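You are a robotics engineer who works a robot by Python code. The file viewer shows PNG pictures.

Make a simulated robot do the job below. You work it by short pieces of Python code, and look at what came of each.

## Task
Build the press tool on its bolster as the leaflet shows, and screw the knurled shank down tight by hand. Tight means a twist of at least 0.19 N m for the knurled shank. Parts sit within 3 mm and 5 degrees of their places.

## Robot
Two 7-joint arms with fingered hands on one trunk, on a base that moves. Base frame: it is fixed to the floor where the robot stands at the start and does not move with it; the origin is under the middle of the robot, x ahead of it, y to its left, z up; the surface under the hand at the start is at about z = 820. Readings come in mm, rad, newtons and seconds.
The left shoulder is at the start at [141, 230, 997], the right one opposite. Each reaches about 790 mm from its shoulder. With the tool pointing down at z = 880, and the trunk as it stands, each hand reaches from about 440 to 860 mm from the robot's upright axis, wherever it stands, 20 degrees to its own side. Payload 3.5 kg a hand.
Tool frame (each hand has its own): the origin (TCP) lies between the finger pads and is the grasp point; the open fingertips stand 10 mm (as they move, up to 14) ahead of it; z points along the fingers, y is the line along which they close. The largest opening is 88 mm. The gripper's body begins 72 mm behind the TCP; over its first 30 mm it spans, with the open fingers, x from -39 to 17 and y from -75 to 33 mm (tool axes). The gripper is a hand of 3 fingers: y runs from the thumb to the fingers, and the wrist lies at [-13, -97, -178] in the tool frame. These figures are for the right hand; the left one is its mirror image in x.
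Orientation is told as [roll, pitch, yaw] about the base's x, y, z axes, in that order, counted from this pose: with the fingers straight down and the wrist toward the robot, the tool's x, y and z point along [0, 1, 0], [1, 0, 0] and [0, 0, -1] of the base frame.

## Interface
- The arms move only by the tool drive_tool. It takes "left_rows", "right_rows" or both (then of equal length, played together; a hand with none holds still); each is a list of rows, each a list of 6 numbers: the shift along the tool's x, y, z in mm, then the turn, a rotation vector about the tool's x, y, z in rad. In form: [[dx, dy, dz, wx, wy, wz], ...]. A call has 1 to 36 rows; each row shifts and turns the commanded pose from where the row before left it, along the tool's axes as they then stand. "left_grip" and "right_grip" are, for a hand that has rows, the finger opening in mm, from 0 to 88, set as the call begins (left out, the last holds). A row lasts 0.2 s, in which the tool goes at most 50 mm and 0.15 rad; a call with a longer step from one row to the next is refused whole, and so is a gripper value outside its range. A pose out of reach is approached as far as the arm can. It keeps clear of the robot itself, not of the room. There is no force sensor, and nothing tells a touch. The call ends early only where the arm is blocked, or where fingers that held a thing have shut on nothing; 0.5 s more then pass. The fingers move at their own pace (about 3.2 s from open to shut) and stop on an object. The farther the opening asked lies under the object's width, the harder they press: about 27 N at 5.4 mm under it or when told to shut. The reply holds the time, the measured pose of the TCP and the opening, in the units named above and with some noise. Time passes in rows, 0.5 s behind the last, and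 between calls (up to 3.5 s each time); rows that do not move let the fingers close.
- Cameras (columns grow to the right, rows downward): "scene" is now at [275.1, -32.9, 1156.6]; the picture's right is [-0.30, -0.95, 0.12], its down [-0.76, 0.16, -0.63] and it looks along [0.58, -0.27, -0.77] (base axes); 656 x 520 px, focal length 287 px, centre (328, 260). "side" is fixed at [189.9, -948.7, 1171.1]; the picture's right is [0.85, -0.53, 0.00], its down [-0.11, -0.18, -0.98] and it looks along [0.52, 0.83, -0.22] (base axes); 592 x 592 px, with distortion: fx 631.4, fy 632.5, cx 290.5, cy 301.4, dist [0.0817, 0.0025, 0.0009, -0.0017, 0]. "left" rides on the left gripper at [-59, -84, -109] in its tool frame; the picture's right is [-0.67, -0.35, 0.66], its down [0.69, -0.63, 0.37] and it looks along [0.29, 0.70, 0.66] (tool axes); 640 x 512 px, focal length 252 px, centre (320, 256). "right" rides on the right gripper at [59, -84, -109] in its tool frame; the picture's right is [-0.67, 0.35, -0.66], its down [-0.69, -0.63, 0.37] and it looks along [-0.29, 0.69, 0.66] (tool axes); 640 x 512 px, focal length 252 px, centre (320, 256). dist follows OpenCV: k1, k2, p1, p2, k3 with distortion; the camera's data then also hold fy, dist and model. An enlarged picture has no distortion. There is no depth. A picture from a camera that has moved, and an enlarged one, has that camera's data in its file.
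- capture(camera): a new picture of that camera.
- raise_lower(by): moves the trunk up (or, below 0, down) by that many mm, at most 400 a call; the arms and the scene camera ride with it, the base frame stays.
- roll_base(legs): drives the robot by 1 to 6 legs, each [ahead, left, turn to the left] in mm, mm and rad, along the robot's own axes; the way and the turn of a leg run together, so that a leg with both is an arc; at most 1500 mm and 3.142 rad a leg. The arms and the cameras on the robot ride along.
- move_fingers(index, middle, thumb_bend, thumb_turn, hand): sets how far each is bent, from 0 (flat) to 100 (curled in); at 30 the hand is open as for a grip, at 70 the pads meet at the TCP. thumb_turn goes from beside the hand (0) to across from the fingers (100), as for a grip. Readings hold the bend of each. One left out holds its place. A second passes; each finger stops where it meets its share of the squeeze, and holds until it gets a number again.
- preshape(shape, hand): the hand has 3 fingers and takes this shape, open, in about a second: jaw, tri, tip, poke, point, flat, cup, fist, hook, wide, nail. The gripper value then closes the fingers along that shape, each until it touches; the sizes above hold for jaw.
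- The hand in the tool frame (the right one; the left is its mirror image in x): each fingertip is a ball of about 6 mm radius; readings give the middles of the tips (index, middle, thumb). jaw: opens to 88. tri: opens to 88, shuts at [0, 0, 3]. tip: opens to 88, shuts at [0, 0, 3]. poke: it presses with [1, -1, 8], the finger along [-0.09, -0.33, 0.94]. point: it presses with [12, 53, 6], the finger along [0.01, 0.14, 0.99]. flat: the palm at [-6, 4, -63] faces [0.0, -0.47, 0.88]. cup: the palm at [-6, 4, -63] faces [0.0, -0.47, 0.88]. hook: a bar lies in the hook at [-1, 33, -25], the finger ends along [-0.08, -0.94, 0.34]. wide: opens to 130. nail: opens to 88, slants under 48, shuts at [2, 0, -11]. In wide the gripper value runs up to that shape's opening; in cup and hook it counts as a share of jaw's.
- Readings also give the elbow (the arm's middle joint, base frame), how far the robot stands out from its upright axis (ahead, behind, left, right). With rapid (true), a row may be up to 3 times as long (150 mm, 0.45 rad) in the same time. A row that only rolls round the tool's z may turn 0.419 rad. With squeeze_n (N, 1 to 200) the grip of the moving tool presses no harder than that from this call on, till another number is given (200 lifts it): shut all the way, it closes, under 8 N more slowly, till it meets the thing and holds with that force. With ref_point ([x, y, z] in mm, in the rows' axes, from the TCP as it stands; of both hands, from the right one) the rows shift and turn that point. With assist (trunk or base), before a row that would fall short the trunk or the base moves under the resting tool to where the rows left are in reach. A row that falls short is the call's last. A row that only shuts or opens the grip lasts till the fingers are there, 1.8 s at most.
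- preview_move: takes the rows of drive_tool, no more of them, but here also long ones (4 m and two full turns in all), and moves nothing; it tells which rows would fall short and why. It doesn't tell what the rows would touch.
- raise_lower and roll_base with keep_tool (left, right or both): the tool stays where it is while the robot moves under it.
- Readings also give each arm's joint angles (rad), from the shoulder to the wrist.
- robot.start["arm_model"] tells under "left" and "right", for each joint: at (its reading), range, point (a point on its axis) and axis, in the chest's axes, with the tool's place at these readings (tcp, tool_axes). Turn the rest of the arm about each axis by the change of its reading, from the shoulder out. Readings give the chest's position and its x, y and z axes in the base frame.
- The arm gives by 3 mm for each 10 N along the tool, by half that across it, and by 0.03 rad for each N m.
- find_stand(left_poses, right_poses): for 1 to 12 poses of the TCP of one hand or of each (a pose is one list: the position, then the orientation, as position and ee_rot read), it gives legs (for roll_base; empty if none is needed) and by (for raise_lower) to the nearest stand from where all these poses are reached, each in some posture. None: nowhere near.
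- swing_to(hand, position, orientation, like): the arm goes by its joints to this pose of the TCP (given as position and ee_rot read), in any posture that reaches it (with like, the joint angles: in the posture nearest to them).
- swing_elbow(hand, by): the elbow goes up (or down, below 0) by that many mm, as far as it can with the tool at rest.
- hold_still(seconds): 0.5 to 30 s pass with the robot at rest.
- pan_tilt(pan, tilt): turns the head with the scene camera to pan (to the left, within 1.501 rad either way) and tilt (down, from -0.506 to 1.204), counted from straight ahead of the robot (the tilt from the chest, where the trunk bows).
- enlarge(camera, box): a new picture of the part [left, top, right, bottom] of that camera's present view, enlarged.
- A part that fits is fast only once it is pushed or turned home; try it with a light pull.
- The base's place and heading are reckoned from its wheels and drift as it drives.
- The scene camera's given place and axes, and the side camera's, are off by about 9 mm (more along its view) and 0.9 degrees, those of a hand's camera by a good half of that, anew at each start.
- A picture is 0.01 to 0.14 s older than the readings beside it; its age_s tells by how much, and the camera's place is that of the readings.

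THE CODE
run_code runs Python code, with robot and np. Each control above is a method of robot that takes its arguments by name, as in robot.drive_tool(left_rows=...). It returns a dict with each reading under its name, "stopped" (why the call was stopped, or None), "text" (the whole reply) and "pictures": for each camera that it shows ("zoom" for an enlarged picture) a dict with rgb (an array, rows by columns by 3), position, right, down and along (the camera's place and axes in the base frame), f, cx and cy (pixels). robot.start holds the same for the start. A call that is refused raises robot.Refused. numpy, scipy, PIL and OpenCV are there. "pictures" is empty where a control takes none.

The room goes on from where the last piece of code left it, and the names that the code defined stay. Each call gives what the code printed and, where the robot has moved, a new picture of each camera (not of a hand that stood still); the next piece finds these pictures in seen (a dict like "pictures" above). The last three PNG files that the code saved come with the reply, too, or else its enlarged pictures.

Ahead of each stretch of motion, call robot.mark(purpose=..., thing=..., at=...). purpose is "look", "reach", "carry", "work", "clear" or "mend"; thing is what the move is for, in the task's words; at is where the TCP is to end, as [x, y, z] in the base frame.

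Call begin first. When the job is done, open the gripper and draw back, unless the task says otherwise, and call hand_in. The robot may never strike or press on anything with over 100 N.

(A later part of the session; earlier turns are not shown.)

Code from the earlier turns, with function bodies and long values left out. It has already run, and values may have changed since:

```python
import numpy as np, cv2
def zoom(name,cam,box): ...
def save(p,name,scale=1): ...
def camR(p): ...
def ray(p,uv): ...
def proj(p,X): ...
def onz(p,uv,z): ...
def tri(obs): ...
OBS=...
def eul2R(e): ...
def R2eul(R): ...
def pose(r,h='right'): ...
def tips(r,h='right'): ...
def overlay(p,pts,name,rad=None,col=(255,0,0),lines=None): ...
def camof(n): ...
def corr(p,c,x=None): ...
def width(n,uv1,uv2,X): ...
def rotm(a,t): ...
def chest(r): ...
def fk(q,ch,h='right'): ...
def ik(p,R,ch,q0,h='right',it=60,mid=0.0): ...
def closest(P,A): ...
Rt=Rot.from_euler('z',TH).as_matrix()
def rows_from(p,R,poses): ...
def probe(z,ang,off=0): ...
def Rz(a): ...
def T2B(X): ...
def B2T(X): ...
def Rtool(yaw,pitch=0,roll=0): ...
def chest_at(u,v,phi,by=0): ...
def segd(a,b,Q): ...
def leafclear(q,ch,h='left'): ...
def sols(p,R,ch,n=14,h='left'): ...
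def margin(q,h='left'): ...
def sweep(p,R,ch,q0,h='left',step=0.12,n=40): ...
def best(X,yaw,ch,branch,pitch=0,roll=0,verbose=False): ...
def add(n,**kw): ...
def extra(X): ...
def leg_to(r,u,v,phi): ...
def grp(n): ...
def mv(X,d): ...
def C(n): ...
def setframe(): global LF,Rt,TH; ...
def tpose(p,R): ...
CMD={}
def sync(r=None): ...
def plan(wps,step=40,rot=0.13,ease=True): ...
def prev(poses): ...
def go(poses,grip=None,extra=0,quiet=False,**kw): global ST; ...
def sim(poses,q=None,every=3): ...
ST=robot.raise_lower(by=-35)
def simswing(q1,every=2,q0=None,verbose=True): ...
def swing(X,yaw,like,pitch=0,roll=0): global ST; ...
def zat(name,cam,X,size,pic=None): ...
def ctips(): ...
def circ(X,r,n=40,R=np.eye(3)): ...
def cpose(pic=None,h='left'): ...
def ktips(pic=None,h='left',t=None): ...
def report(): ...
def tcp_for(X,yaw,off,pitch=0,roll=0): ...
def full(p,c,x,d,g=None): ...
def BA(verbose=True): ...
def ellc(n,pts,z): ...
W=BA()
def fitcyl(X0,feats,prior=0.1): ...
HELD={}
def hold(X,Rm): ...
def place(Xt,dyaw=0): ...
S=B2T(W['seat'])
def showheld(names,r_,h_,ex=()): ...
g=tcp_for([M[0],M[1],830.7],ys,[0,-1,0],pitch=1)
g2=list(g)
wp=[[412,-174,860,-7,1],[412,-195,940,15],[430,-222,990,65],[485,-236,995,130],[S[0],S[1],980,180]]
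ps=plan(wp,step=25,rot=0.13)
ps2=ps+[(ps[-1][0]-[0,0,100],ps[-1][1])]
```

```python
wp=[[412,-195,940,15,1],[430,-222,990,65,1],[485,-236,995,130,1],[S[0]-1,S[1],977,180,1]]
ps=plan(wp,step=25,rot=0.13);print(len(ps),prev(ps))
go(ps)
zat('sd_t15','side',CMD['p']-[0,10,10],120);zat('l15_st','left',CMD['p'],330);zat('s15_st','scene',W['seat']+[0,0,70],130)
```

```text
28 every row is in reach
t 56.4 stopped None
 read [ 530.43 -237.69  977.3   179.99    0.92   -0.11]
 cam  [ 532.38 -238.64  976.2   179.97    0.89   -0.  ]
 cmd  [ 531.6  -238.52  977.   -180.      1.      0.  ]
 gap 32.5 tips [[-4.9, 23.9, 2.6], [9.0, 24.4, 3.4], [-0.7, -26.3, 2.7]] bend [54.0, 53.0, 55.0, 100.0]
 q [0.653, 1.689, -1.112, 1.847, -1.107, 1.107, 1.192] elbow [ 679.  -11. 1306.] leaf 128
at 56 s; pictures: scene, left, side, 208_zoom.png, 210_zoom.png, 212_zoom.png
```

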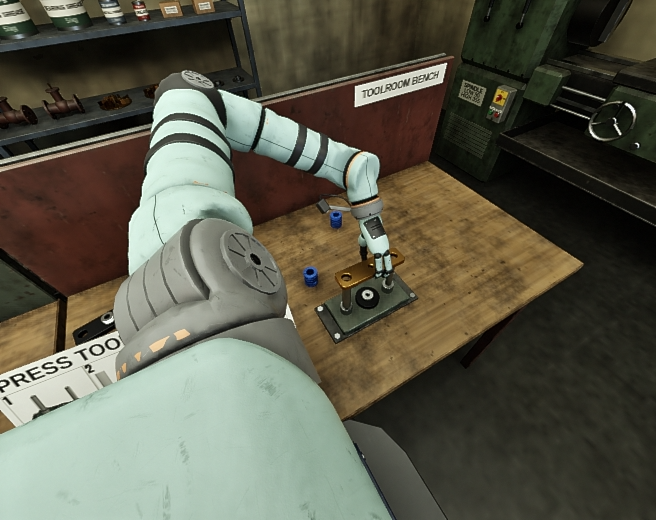

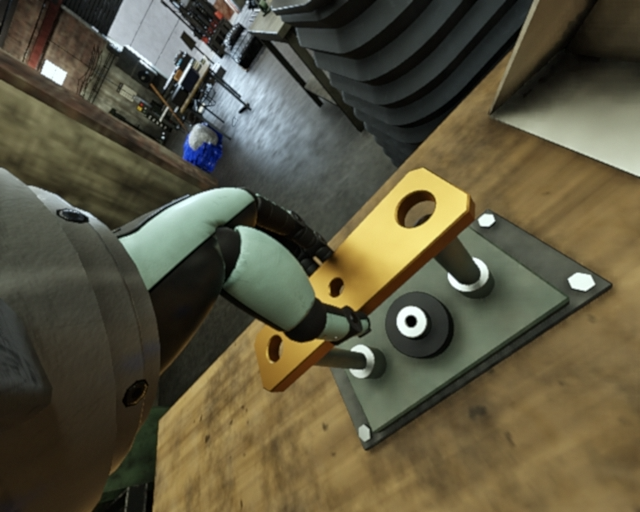

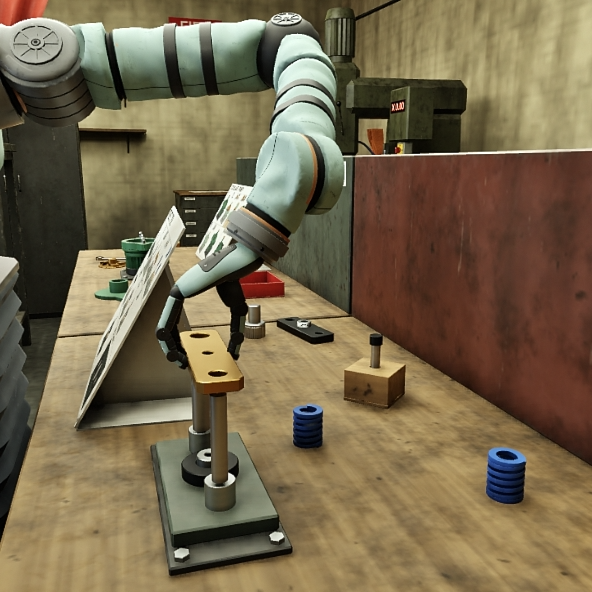

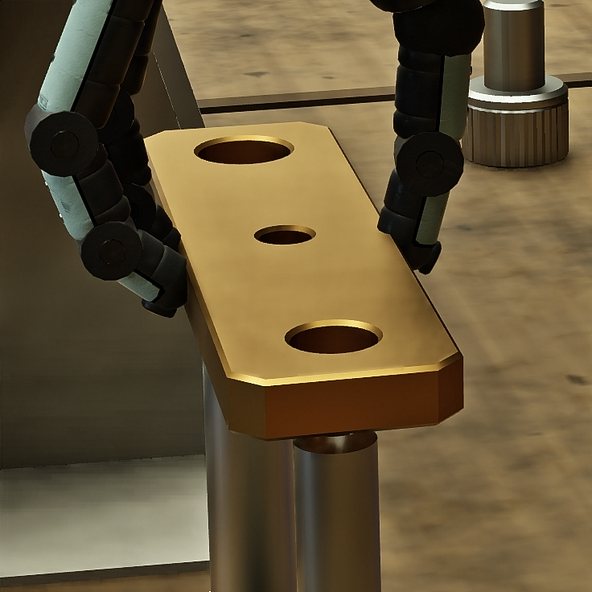

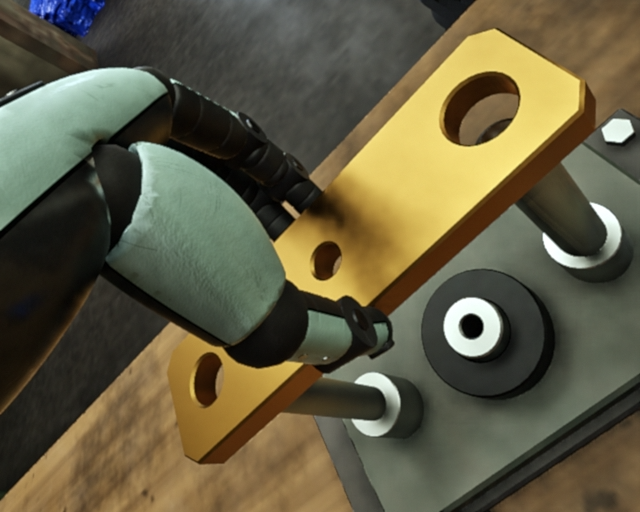

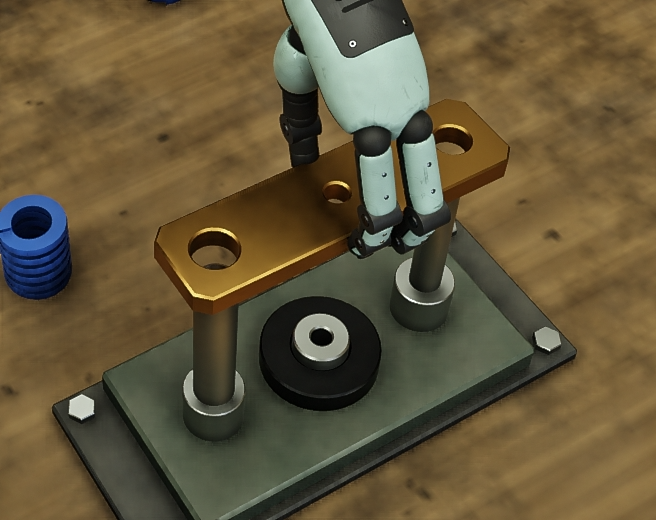

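```python
from scipy import ndimage as ndi
def blob(n,X,rad=7.5):
    """centroid of the bright bolt head near the projection of X"""
    p=C(n);uv=proj(p,X)[0];g_=p['rgb'].astype(float).min(2);g_=ndi.gaussian_filter(g_,1.0)
    v0=np.median(g_[int(uv[1])-2:int(uv[1])+3,int(uv[0])-2:int(uv[0])+3]);m=abs(g_-v0)<0.16*v0+2
    m=ndi.binary_opening(m,iterations=2);lab,_=ndi.label(m);k=lab[int(uv[1]),int(uv[0])];yy,xx=np.nonzero(lab==k)
    c=np.array([xx.mean()+.5,yy.mean()+.5]);sc=((X-p['position'])@p['along'])/p['f'];print(n,'blob',c.round(1),'pred',uv.round(1),'area mm2',round(len(xx)*sc*sc));return tuple(c)
for b in ['bolt1','bolt2','bolt3']:
    zat('l15_'+b,'left',W[b],160);add('l15_'+b,**{b:blob('l15_'+b,W[b])})
add('s15_st',bolt1=(81.5,406),bolt4=(548,338),dieS=(321.5,336.5),spr1=(31.5,222),hL=(215,248.5),hM=(337,192))
add('sd_t15',hL=(244,150.5),hM=(285.5,234.5),hS=(334,336.5))
add('l15_st',dieS=(470,327),hL=tuple(ellc('l15_st',[(441,117),(490,71),(521,100),(472,147)],977)[0]),hM=(325.5,261),hS=(205,379))
W=BA(False)
for k in ['hL','hM','hS','pA','pB','seat','dieS']: print(k,B2T(W[k]).round(2),tri([(C(n),uv) for n,uv in OBS[k]])[1])
print([B2T(tri([(C('sd_t15'),a),(C('s15_st'),b)])[0]).round(1) for a,b in [((166,130),(215,300)),((304,122),(160,227)),((228,377),(505,163)),((458,351),(444,99))]])
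```

```text
l15_bolt1 blob [405.9 254.8] pred [410.5 256.9] area mm2 174
l15_bolt2 blob [317.8 256.9] pred [321.4 257.2] area mm2 132
l15_bolt3 blob [322.9 259.2] pred [321.1 257.3] area mm2 2
rms 0.49 max 2.4 ('s0_base', (542, 379)) {0: array([ 2.309, -4.261,  0.03 ]), 1: array([0., 0., 0.])}
hL [ 533.8  -175.47  978.87] [0.3, 0.0, 0.2]
hM [ 533.69 -237.79  977.31] [0.1, 0.1, 0.1]
hS [ 533.09 -300.35  975.72] [0.0, 0.0]
pA [ 532.59 -176.35  957.95] [0.3, 0.3, 0.1, 0.3, 0.5, 0.3, 0.5, 0.1, 0.1, 0.1]
pB [ 532.77 -300.57  957.86] [0.3, 0.3, 0.4, 0.5, 0.5, 0.3, 0.1, 0.1]
seat [ 532.64 -238.51  857.73] [0.4, 0.2, 0.4, 0.5, 0.4, 0.5, 0.4, 0.3, 0.2]
dieS [ 532.66 -238.89  865.59] [0.3, 0.3]
[array([ 514.9, -162.3,  979.7]), array([ 551.4, -160.5,  981.5]), array([ 511.4, -312.3,  974. ]), array([ 554.8, -312.2,  975. ])]
at 56 s; pictures: 215_zoom.png, 217_zoom.png, 219_zoom.png
```

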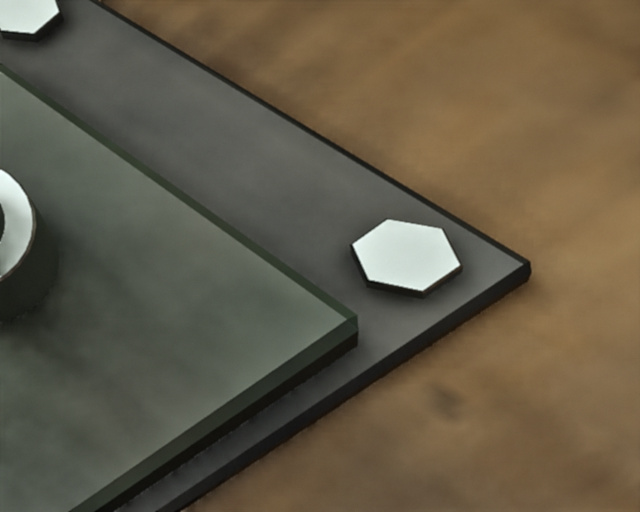

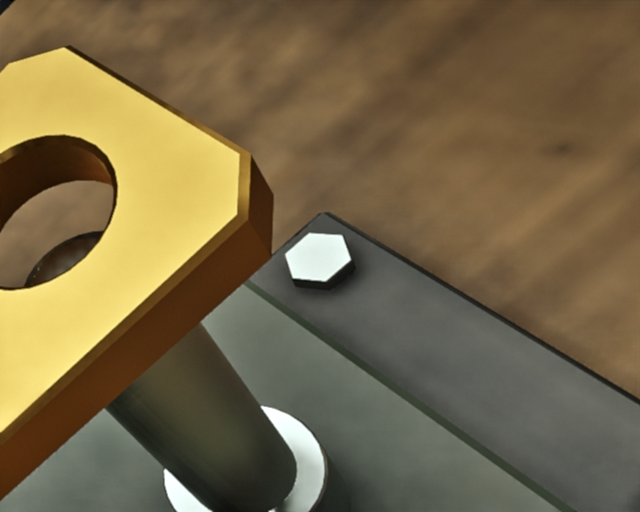

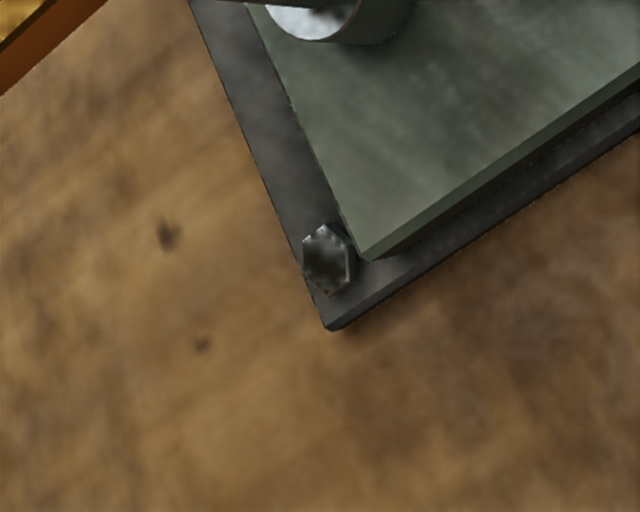

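```python
OBS['bolt3']=[(n,(326,259) if n=='l15_bolt3' else uv) for n,uv in OBS['bolt3']];W=BA(False)
def onv(n,uv,v):
    o,d=ray(C(n),uv);o,d=B2T(o),B2T(d);return o+d*(v-o[1])/d[1]
a,b=onv('sd_t15',(266,385),-321),onv('sd_t15',(438,370),-321.2);print(a,b)
ey=W['hL']-W['hS'];ey/=np.linalg.norm(ey);ex=T2B(b-a);ex-=ey*(ex@ey);ex/=np.linalg.norm(ex);ez=np.cross(ex,ey)
Rm=np.array([ex,ey,ez]).T@Rt.T;print(B2T(ez))
hold((W['hL']+W['hM']+W['hS'])/3-ez*12,Rm);S=B2T(W['seat'])
g=place([S[0],S[1],961]);print(g)
go(plan([g,place([S[0],S[1],940])],step=5))
zat('sd_t16','side',CMD['p']-[0,10,10],120);zat('l16_st','left',CMD['p'],330);zat('s16_st','scene',W['seat']+[0,0,70],130)
```

```text
rms 0.5 max 2.4 ('s0_base', (542, 379)) {0: array([ 2.249, -4.299,  0.03 ]), 1: array([0., 0., 0.])}
[ 517.044 -321.     974.744] [ 548.728 -321.2    974.589]
[ 0.005 -0.024  1.   ]
[ 530.804 -238.975  972.658 -179.612    1.27     1.398]
t 58.4 stopped None
 read [ 531.27 -239.74  951.9  -179.96    1.15    1.32]
 cam  [ 531.58 -239.78  952.47 -179.92    1.28    1.55]
 cmd  [ 530.8  -238.98  951.66 -179.61    1.27    1.4 ]
 gap 32.1 tips [[-4.9, 23.9, 2.6], [9.0, 24.4, 3.4], [-1.9, -25.7, 3.3]] bend [54.0, 53.0, 55.0, 100.0]
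 q [0.614, 1.649, -1.126, 1.829, -1.11, 1.03, 1.183] elbow [ 680.  -11. 1293.] leaf 128
at 58 s; pictures: scene, left, side, 223_zoom.png, 225_zoom.png, 227_zoom.png
```

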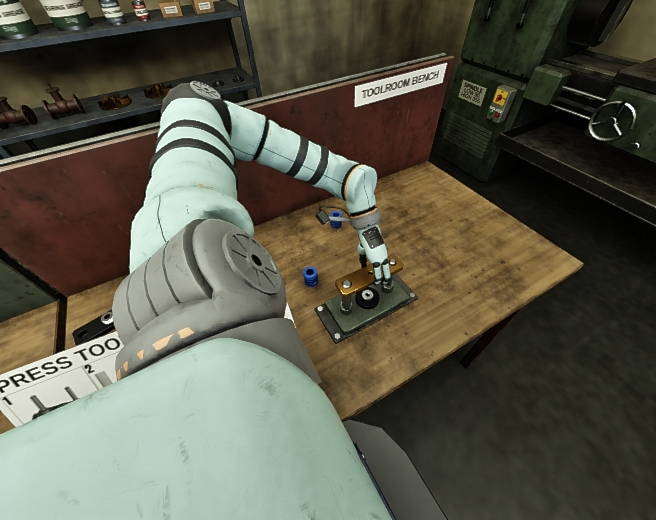

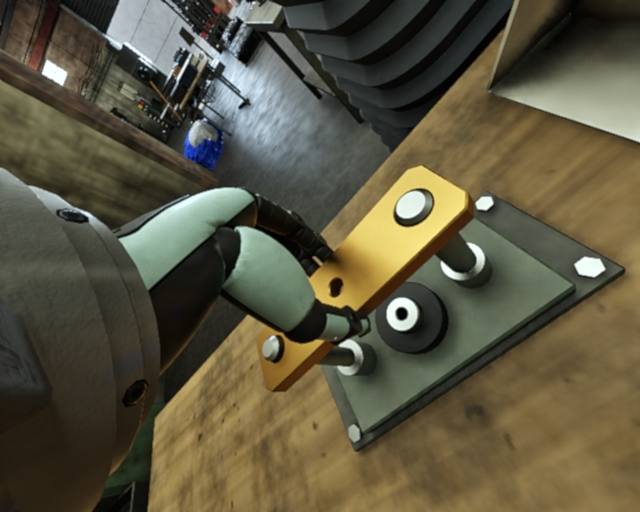

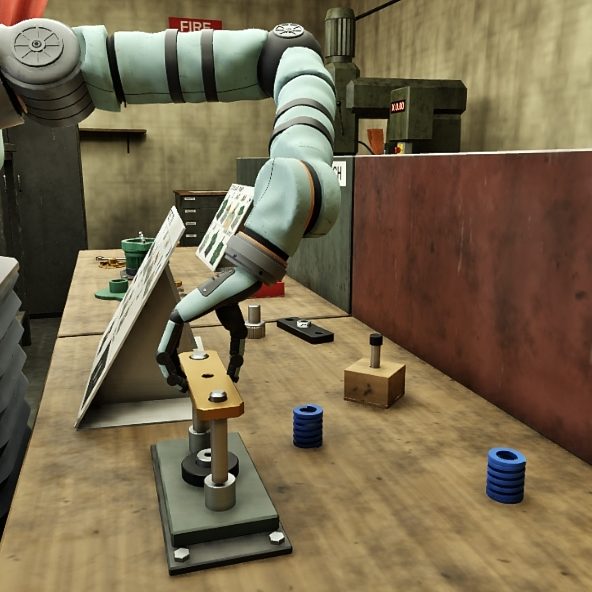

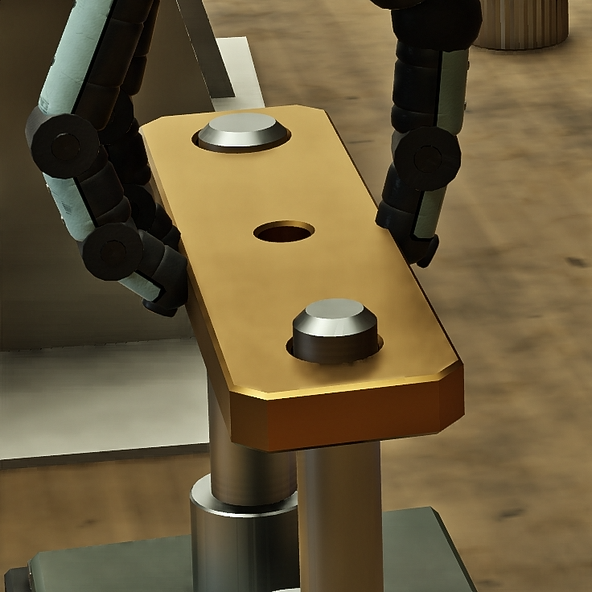

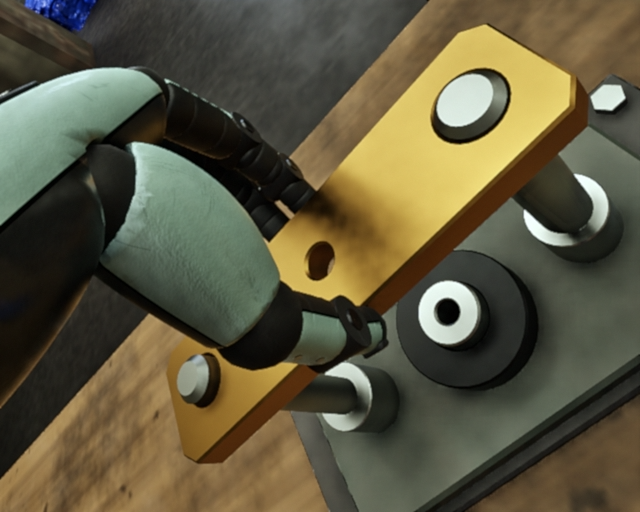

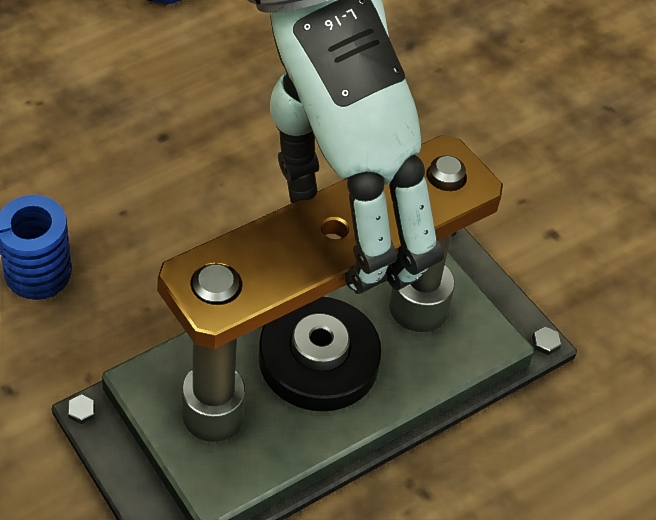

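```python
X=CMD['p']+CMD['R']@HELD['p'];hold(X,rotm(T2B([1,0,0]),np.radians(2.0)))
go(plan([place([S[0],S[1],930]),place([S[0],S[1],900])],step=7))
zat('sd_t17','side',CMD['p']-[0,10,10],120);zat('l17_st','left',CMD['p'],330);zat('s17_st','scene',W['seat']+[0,0,70],130)
def stlines(z,w=22,l=83): 
    return [np.array([T2B([S[0]+a,S[1]+b,z]) for a,b in [(-w,-l),(w,-l),(w,l),(-w,l),(-w,-l)]])]
for n,fn in [('sd_t17','a.png'),('l17_st','b.png'),('s17_st','c.png')]: overlay(C(n),None,fn,lines=stlines(912))
```

```text
t 60.2 stopped None
 read [ 531.16 -238.53  912.2  -179.73    1.2     3.27]
 cam  [ 531.65 -238.18  911.23 -179.78    1.35    3.33]
 cmd  [ 530.8  -238.57  911.67 -179.57    1.26    3.4 ]
 gap 32.1 tips [[-4.9, 23.9, 2.6], [9.0, 24.4, 3.4], [0.3, -26.2, 2.9]] bend [54.0, 53.0, 55.0, 100.0]
 q [0.557, 1.576, -1.143, 1.778, -1.107, 0.932, 1.145] elbow [ 678.  -18. 1267.] leaf 121
at 60 s; pictures: scene, left, side, a.png, b.png, c.png
```

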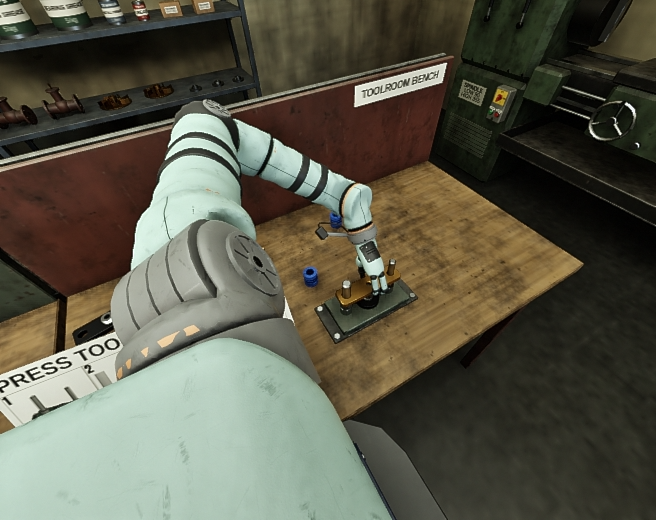

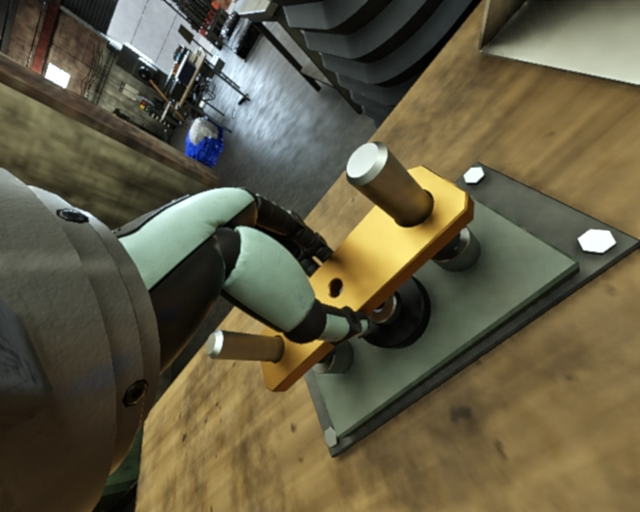

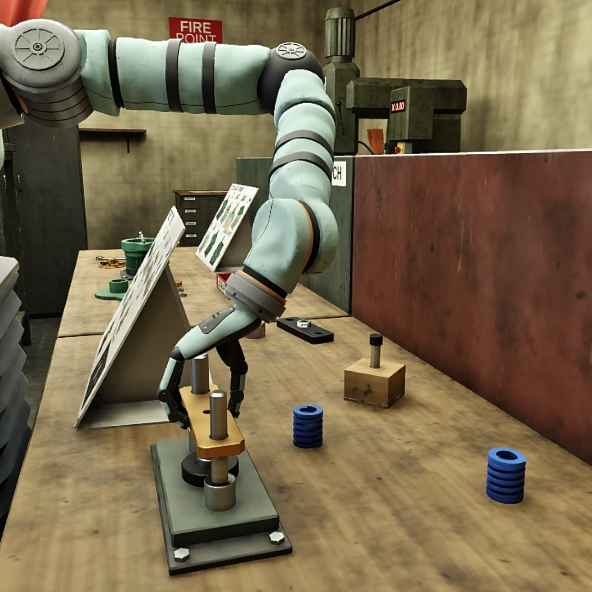

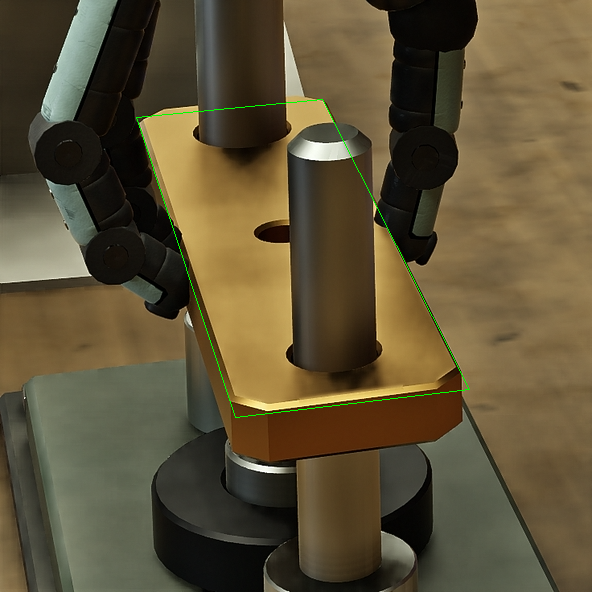

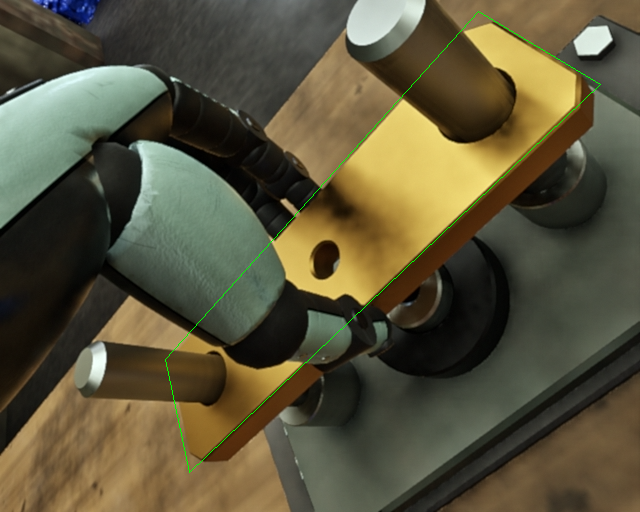

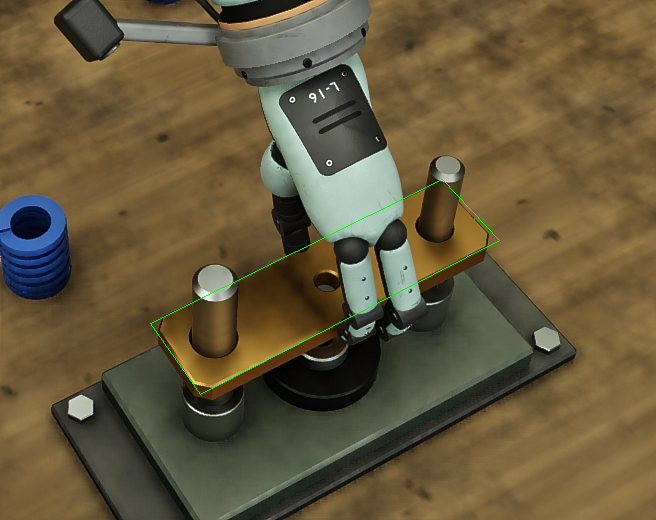

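```python
go(plan([place([S[0],S[1],869.6])],step=7),quiet=True)
robot.mark(purpose='clear',thing='stripper plate',at=list(map(float,CMD['p']+[0,0,25])))
go([],grip=56,extra=1)
zat('sd_t18','side',CMD['p']-[0,10,10],120);overlay(C('sd_t18'),None,'a.png',lines=stlines(882,21,80))
P1_=B2T(W['spr1']);g=tcp_for(P1_,125,[1.5,-1.0,-11.5])
ps=plan([[537,-238.5,905,180,0.5,1],[600,-236,907,176],[655,-182,900,145],[g[0],g[1],884,125],g],step=20);print(len(ps),prev(ps));q=sim(ps)
```

```text
t 63.7 stopped None
 read [ 530.36 -238.22  881.2  -179.55    1.32    3.27]
 cam  [ 531.05 -238.83  882.05 -179.7     1.36    3.35]
 cmd  [ 530.8  -238.57  881.27 -179.57    1.26    3.4 ]
 gap 55.4 tips [[-6.0, 32.4, 2.3], [8.6, 33.9, 4.5], [0.6, -35.2, 1.9]] bend [45.0, 44.0, 45.0, 99.0]
 q [0.532, 1.501, -1.161, 1.709, -1.117, 0.906, 1.117] elbow [ 681.  -24. 1248.] leaf 108
16 every row is in reach
0 [ 531. -239.  888. -180.] [ 0.54  1.52 -1.15  1.7  -1.11  0.95  1.11] err 0.000 leaf 115
3 [ 568. -238.  907.  178.] [ 0.56  1.54 -1.14  1.58 -1.09  1.16  0.94] err 0.000 leaf 122
6 [ 622. -225.  906.  169.] [ 0.58  1.52 -1.16  1.38 -1.17  1.43  0.59] err 0.000 leaf 119
9 [ 652. -187.  901.  148.] [ 0.61  1.52 -1.24  1.34 -1.36  1.64  0.19] err 0.000 leaf 120
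12 [ 669. -150.  890.  127.] [ 0.63  1.54 -1.32  1.4  -1.55  1.69 -0.08] err 0.000 leaf 122
15 [ 671. -146.  854.  125.] [ 0.6   1.46 -1.34  1.32 -1.56  1.64 -0.12] err 0.000 leaf 108
at 64 s; pictures: scene, left, side, a.png
```

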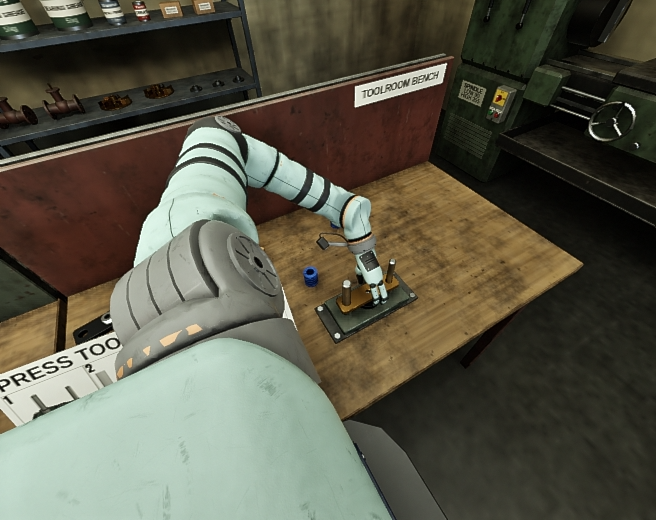

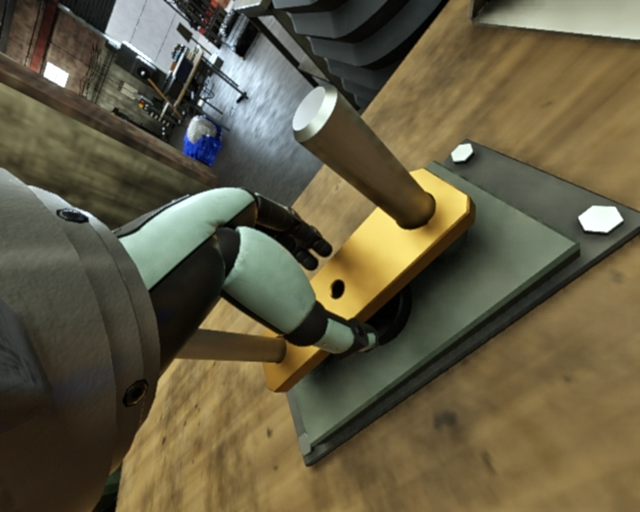

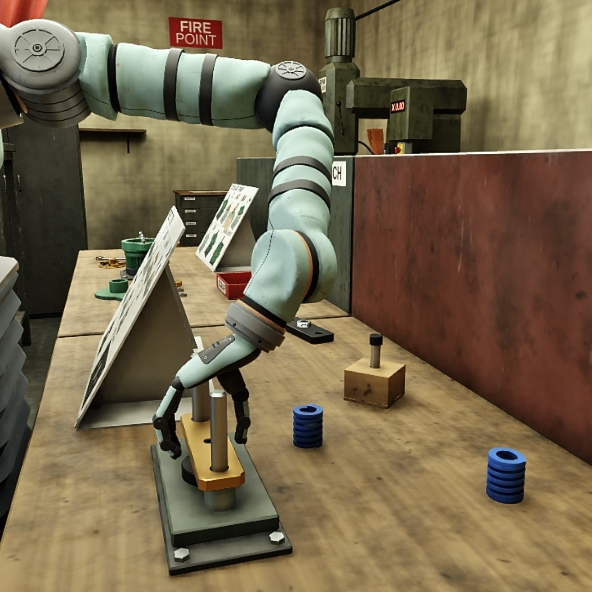

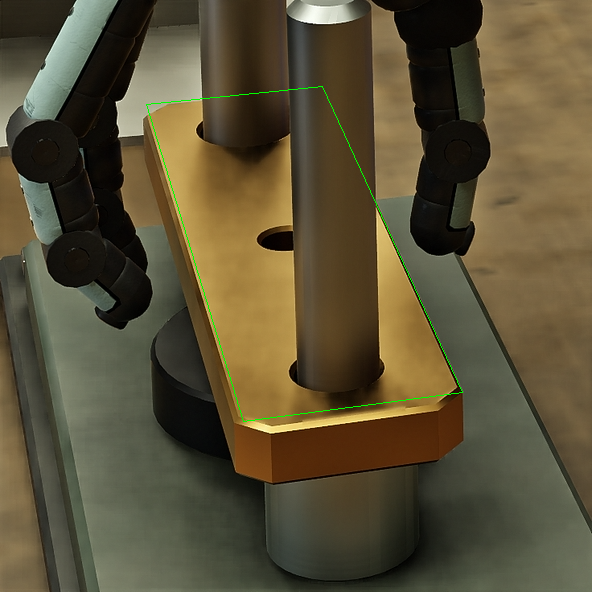

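```python
robot.mark(purpose='reach',thing='first spring',at=list(map(float,T2B(g[:3]))))
go(ps,quiet=True)
if not ST['stopped']:
    go([],grip=0,extra=3,squeeze_n=12)
zat('sd_t19','side',CMD['p']-[0,0,5],110);zat('l19_sp','left',CMD['p']-[0,0,5],170);zat('s19_sp','scene',CMD['p'],110)
```

```text
t 69.1 stopped None
 read [ 672.44 -148.83  855.5   124.93   -0.11   -0.17]
 cam  [ 671.98 -147.28  856.04  124.93    0.01   -0.15]
 cmd  [ 670.84 -146.46  853.81  125.      0.      0.  ]
 gap 31.4 tips [[-4.0, 20.9, 2.7], [9.2, 20.7, 2.8], [-0.2, -23.2, 1.9]] bend [57.0, 56.0, 55.0, 100.0]
 q [0.593, 1.463, -1.347, 1.339, -1.557, 1.614, -0.098] elbow [ 674.  -33. 1239.] leaf 108
at 69 s; pictures: scene, left, side, 249_zoom.png, 251_zoom.png, 253_zoom.png
```

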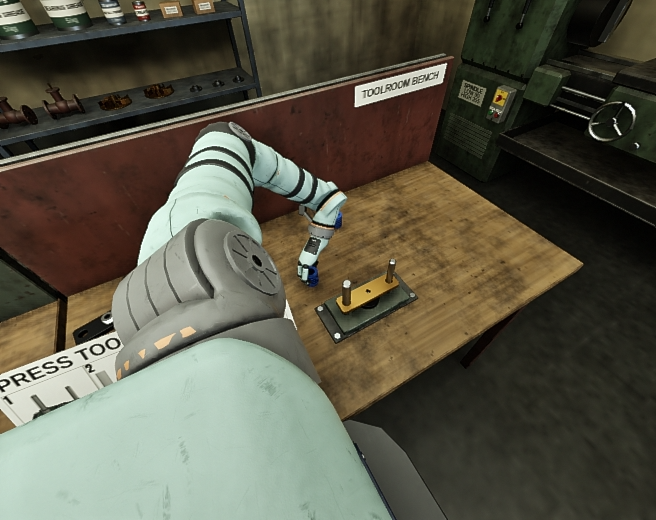

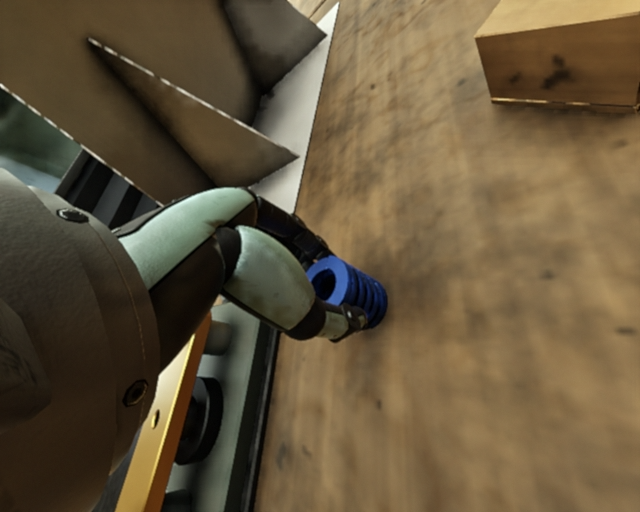

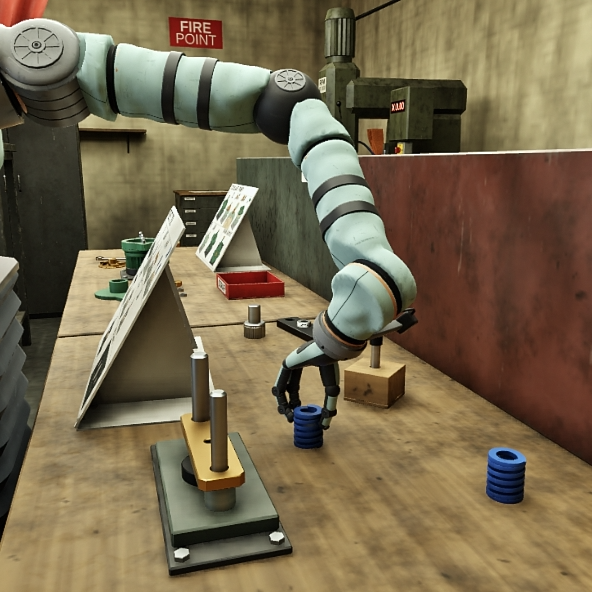

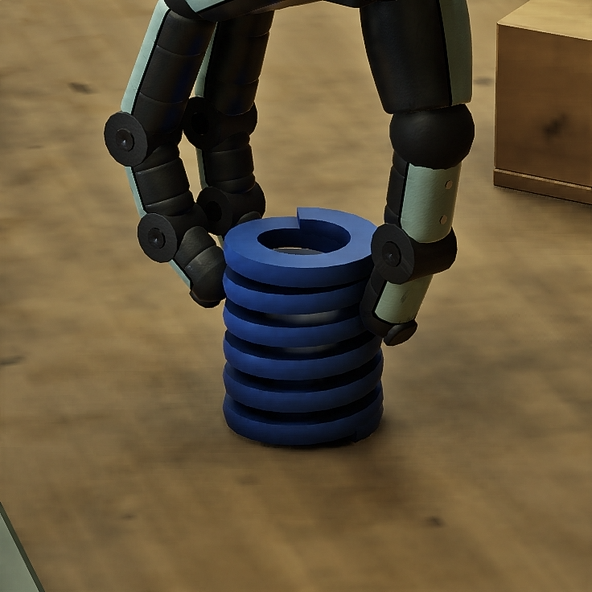

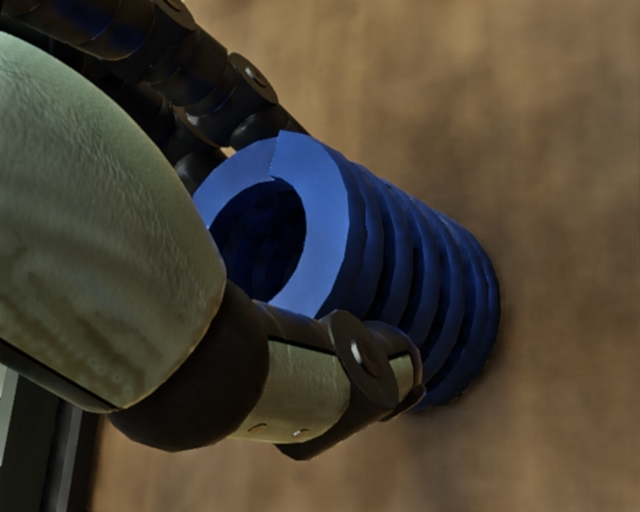

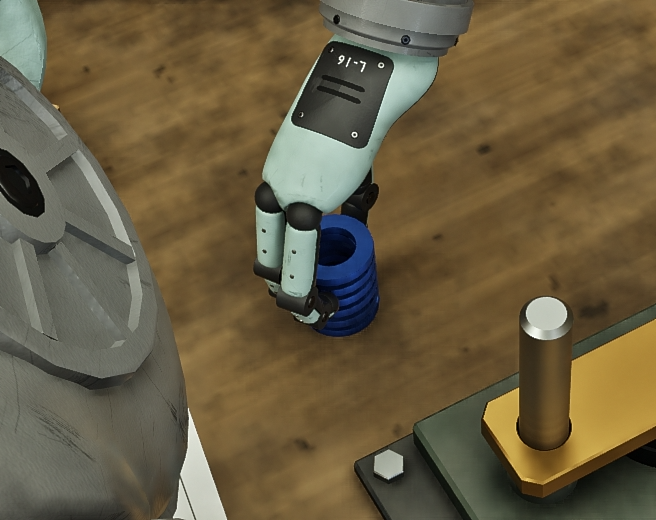

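```python
A_=B2T(W['pA']);B_=B2T(W['pB'])
robot.mark(purpose='carry',thing='first spring',at=list(map(float,T2B([A_[0],A_[1],916]))))
g=tcp_for([A_[0],A_[1],965],50,[1.5,-1,35])
ps=plan([[666,-148,895,120],[615,-162,995,88],[560,-173,1007,62],g],step=25);print(len(ps),prev(ps+[(ps[-1][0]-[0,0,85],ps[-1][1])]))
go(ps)
zat('sd_t20','side',CMD['p']-[0,0,20],100);zat('l20_sp','left',CMD['p']-[0,0,20],170);zat('s20_sp','scene',CMD['p']-[0,0,50],110)
```

```text
14 every row is in reach
t 72.3 stopped None
 read [ 534.78 -175.99  999.8    49.98   -0.17    0.29]
 cam  [ 535.46 -176.26  999.56   49.94   -0.07    0.44]
 cmd  [ 534.36 -176.51 1000.     50.      0.      0.  ]
 gap 31.6 tips [[-4.0, 20.9, 2.7], [9.2, 20.7, 2.8], [-0.2, -23.2, 1.9]] bend [57.0, 56.0, 55.0, 100.0]
 q [1.122, 1.517, -1.475, 2.22, -2.351, 2.194, -0.51] elbow [ 661.  -77. 1306.] leaf 100
at 72 s; pictures: scene, left, side, 259_zoom.png, 261_zoom.png, 263_zoom.png
```

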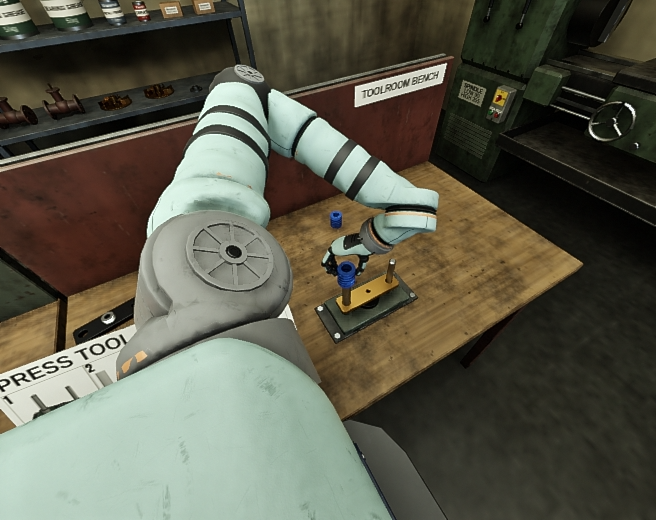

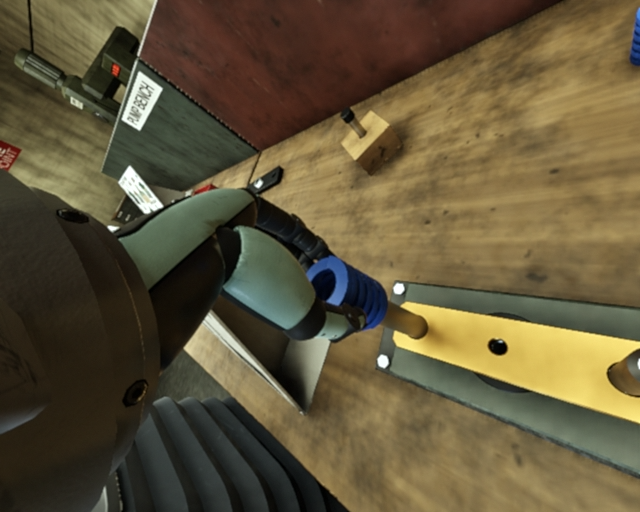

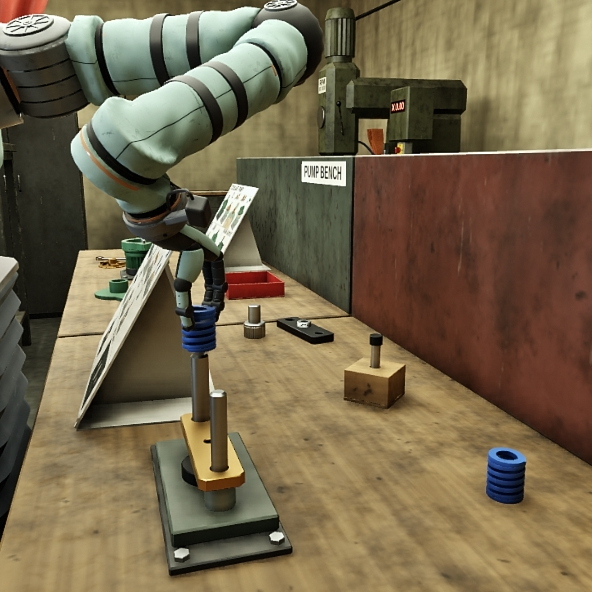

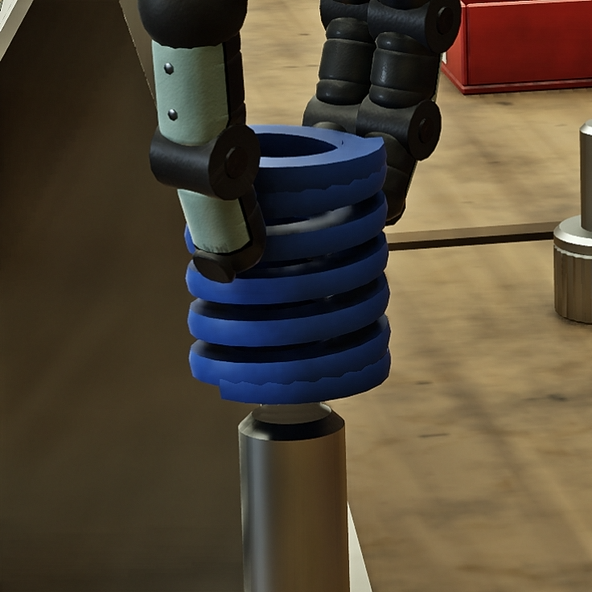

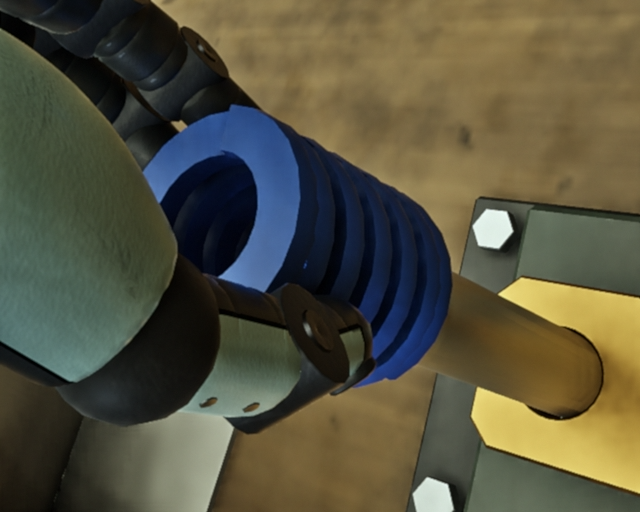

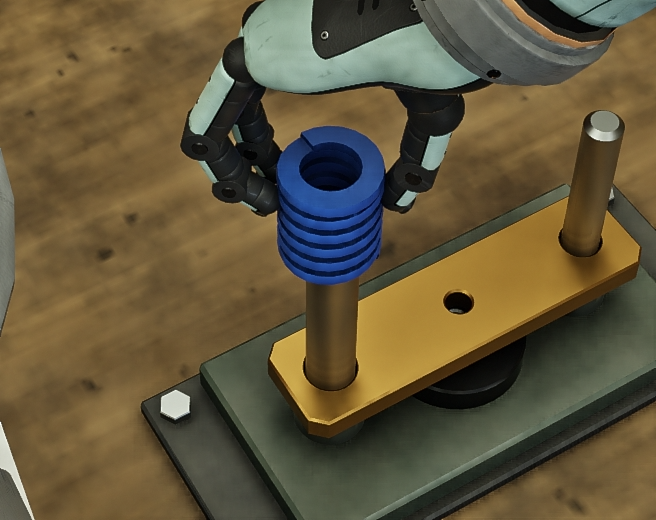

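```python
c=tpose(CMD['p'],CMD['R']);d=np.array([-0.1,-1.1,0,0,0,0]);dz=np.array([0,0,1.,0,0,0])
go(plan([c+d-4*dz,c+d-25*dz],step=5))
zat('sd_t21','side',CMD['p']-[0,0,20],100);zat('s21_sp','scene',CMD['p']-[0,0,50],110)
```

```text
t 74.3 stopped None
 read [ 535.47 -178.29  975.     50.21   -0.29    0.29]
 cam  [ 535.06 -178.37  976.07   50.07   -0.1     0.4 ]
 cmd  [ 534.26 -177.61  975.     50.      0.      0.  ]
 gap 31.6 tips [[-4.0, 20.9, 2.7], [9.2, 20.7, 2.8], [-0.2, -23.2, 1.9]] bend [57.0, 56.0, 55.0, 100.0]
 q [1.07, 1.471, -1.485, 2.176, -2.368, 2.14, -0.473] elbow [ 658.  -81. 1287.] leaf 105
at 74 s; pictures: scene, left, side, 268_zoom.png, 270_zoom.png
```

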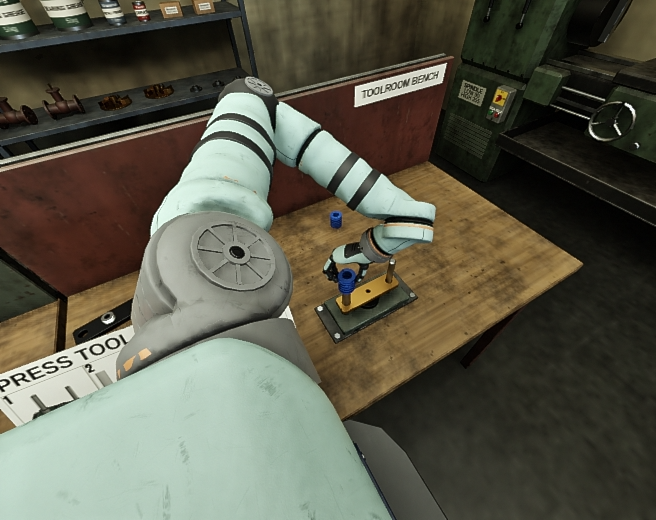

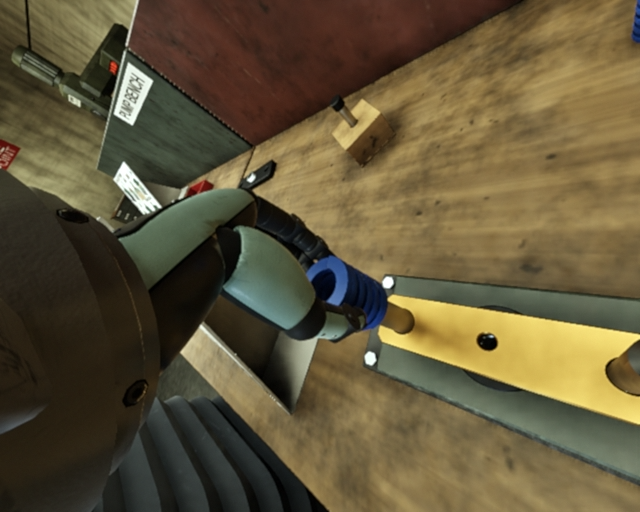

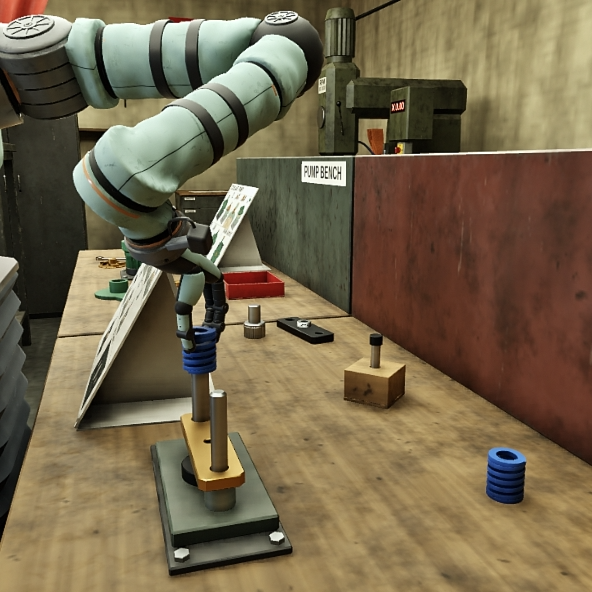

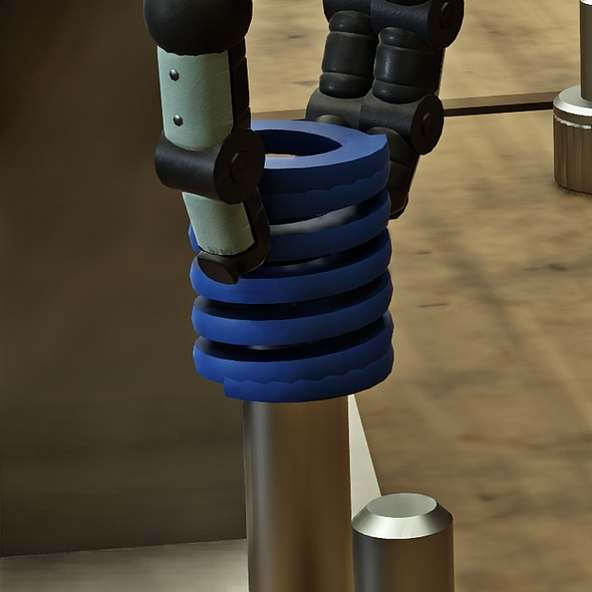

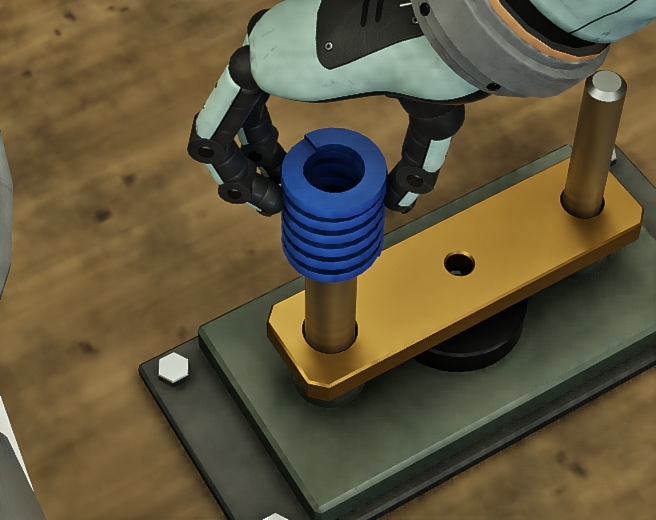

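```python
c=tpose(CMD['p'],CMD['R']);c[0]+=0.2;c[1]+=0.3;c[2]=916.0
go(plan([c],step=12),quiet=True)
robot.mark(purpose='clear',thing='first spring',at=list(map(float,CMD['p']+[0,0,60])))
go([],grip=56,extra=1)
zat('sd_t22','side',CMD['p']-[0,0,10],130);zat('s22_sp','scene',CMD['p']-[0,20,10],110)
P2_=B2T(W['spr2']);g=tcp_for(P2_,-15,[1.5,-0.8,-12])
ps=plan([[c[0]+1,c[1]-1,962,50],[600,-212,980,35],[780,-298,920,-5],[g[0],g[1],884,-15],g],step=32);print(len(ps),prev(ps));q=sim(ps)
```

```text
t 77.5 stopped None
 read [ 534.72 -178.17  917.     50.21   -0.29    0.29]
 cam  [ 535.05 -176.6   916.38   50.13   -0.09    0.34]
 cmd  [ 534.46 -177.31  916.     50.      0.      0.  ]
 gap 56.4 tips [[-4.8, 33.2, 4.5], [10.4, 34.2, 3.4], [-0.5, -35.1, 3.3]] bend [45.0, 45.0, 45.0, 99.0]
 q [0.953, 1.361, -1.51, 2.066, -2.419, 2.021, -0.4] elbow [ 651.  -92. 1254.] leaf 104
16 every row is in reach
0 [ 534. -177.  926.   50.] [ 1.02  1.37 -1.54  2.08 -2.39  2.04 -0.41] err 0.000 leaf 115
3 [ 574. -199.  978.   41.] [ 1.22  1.51 -1.66  2.1  -2.4   2.06 -0.67] err 0.000 leaf 130
6 [ 657. -240.  971.   22.] [ 1.24  1.59 -1.74  1.94 -2.52  1.83 -1.04] err 0.000 leaf 156
9 [ 737. -277.  940.    4.] [ 1.12  1.58 -1.73  1.68 -2.52  1.42 -1.27] err 0.000 leaf 150
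12 [ 815. -315.  905.  -11.] [ 0.97  1.47 -1.68  1.28 -2.36  0.97 -1.53] err 0.000 leaf 131
15 [ 835. -325.  853.  -15.] [ 0.86  1.3  -1.66  0.99 -2.26  0.78 -1.6 ] err 0.000 leaf 100
at 78 s; pictures: scene, left, side, 276_zoom.png, 278_zoom.png
```

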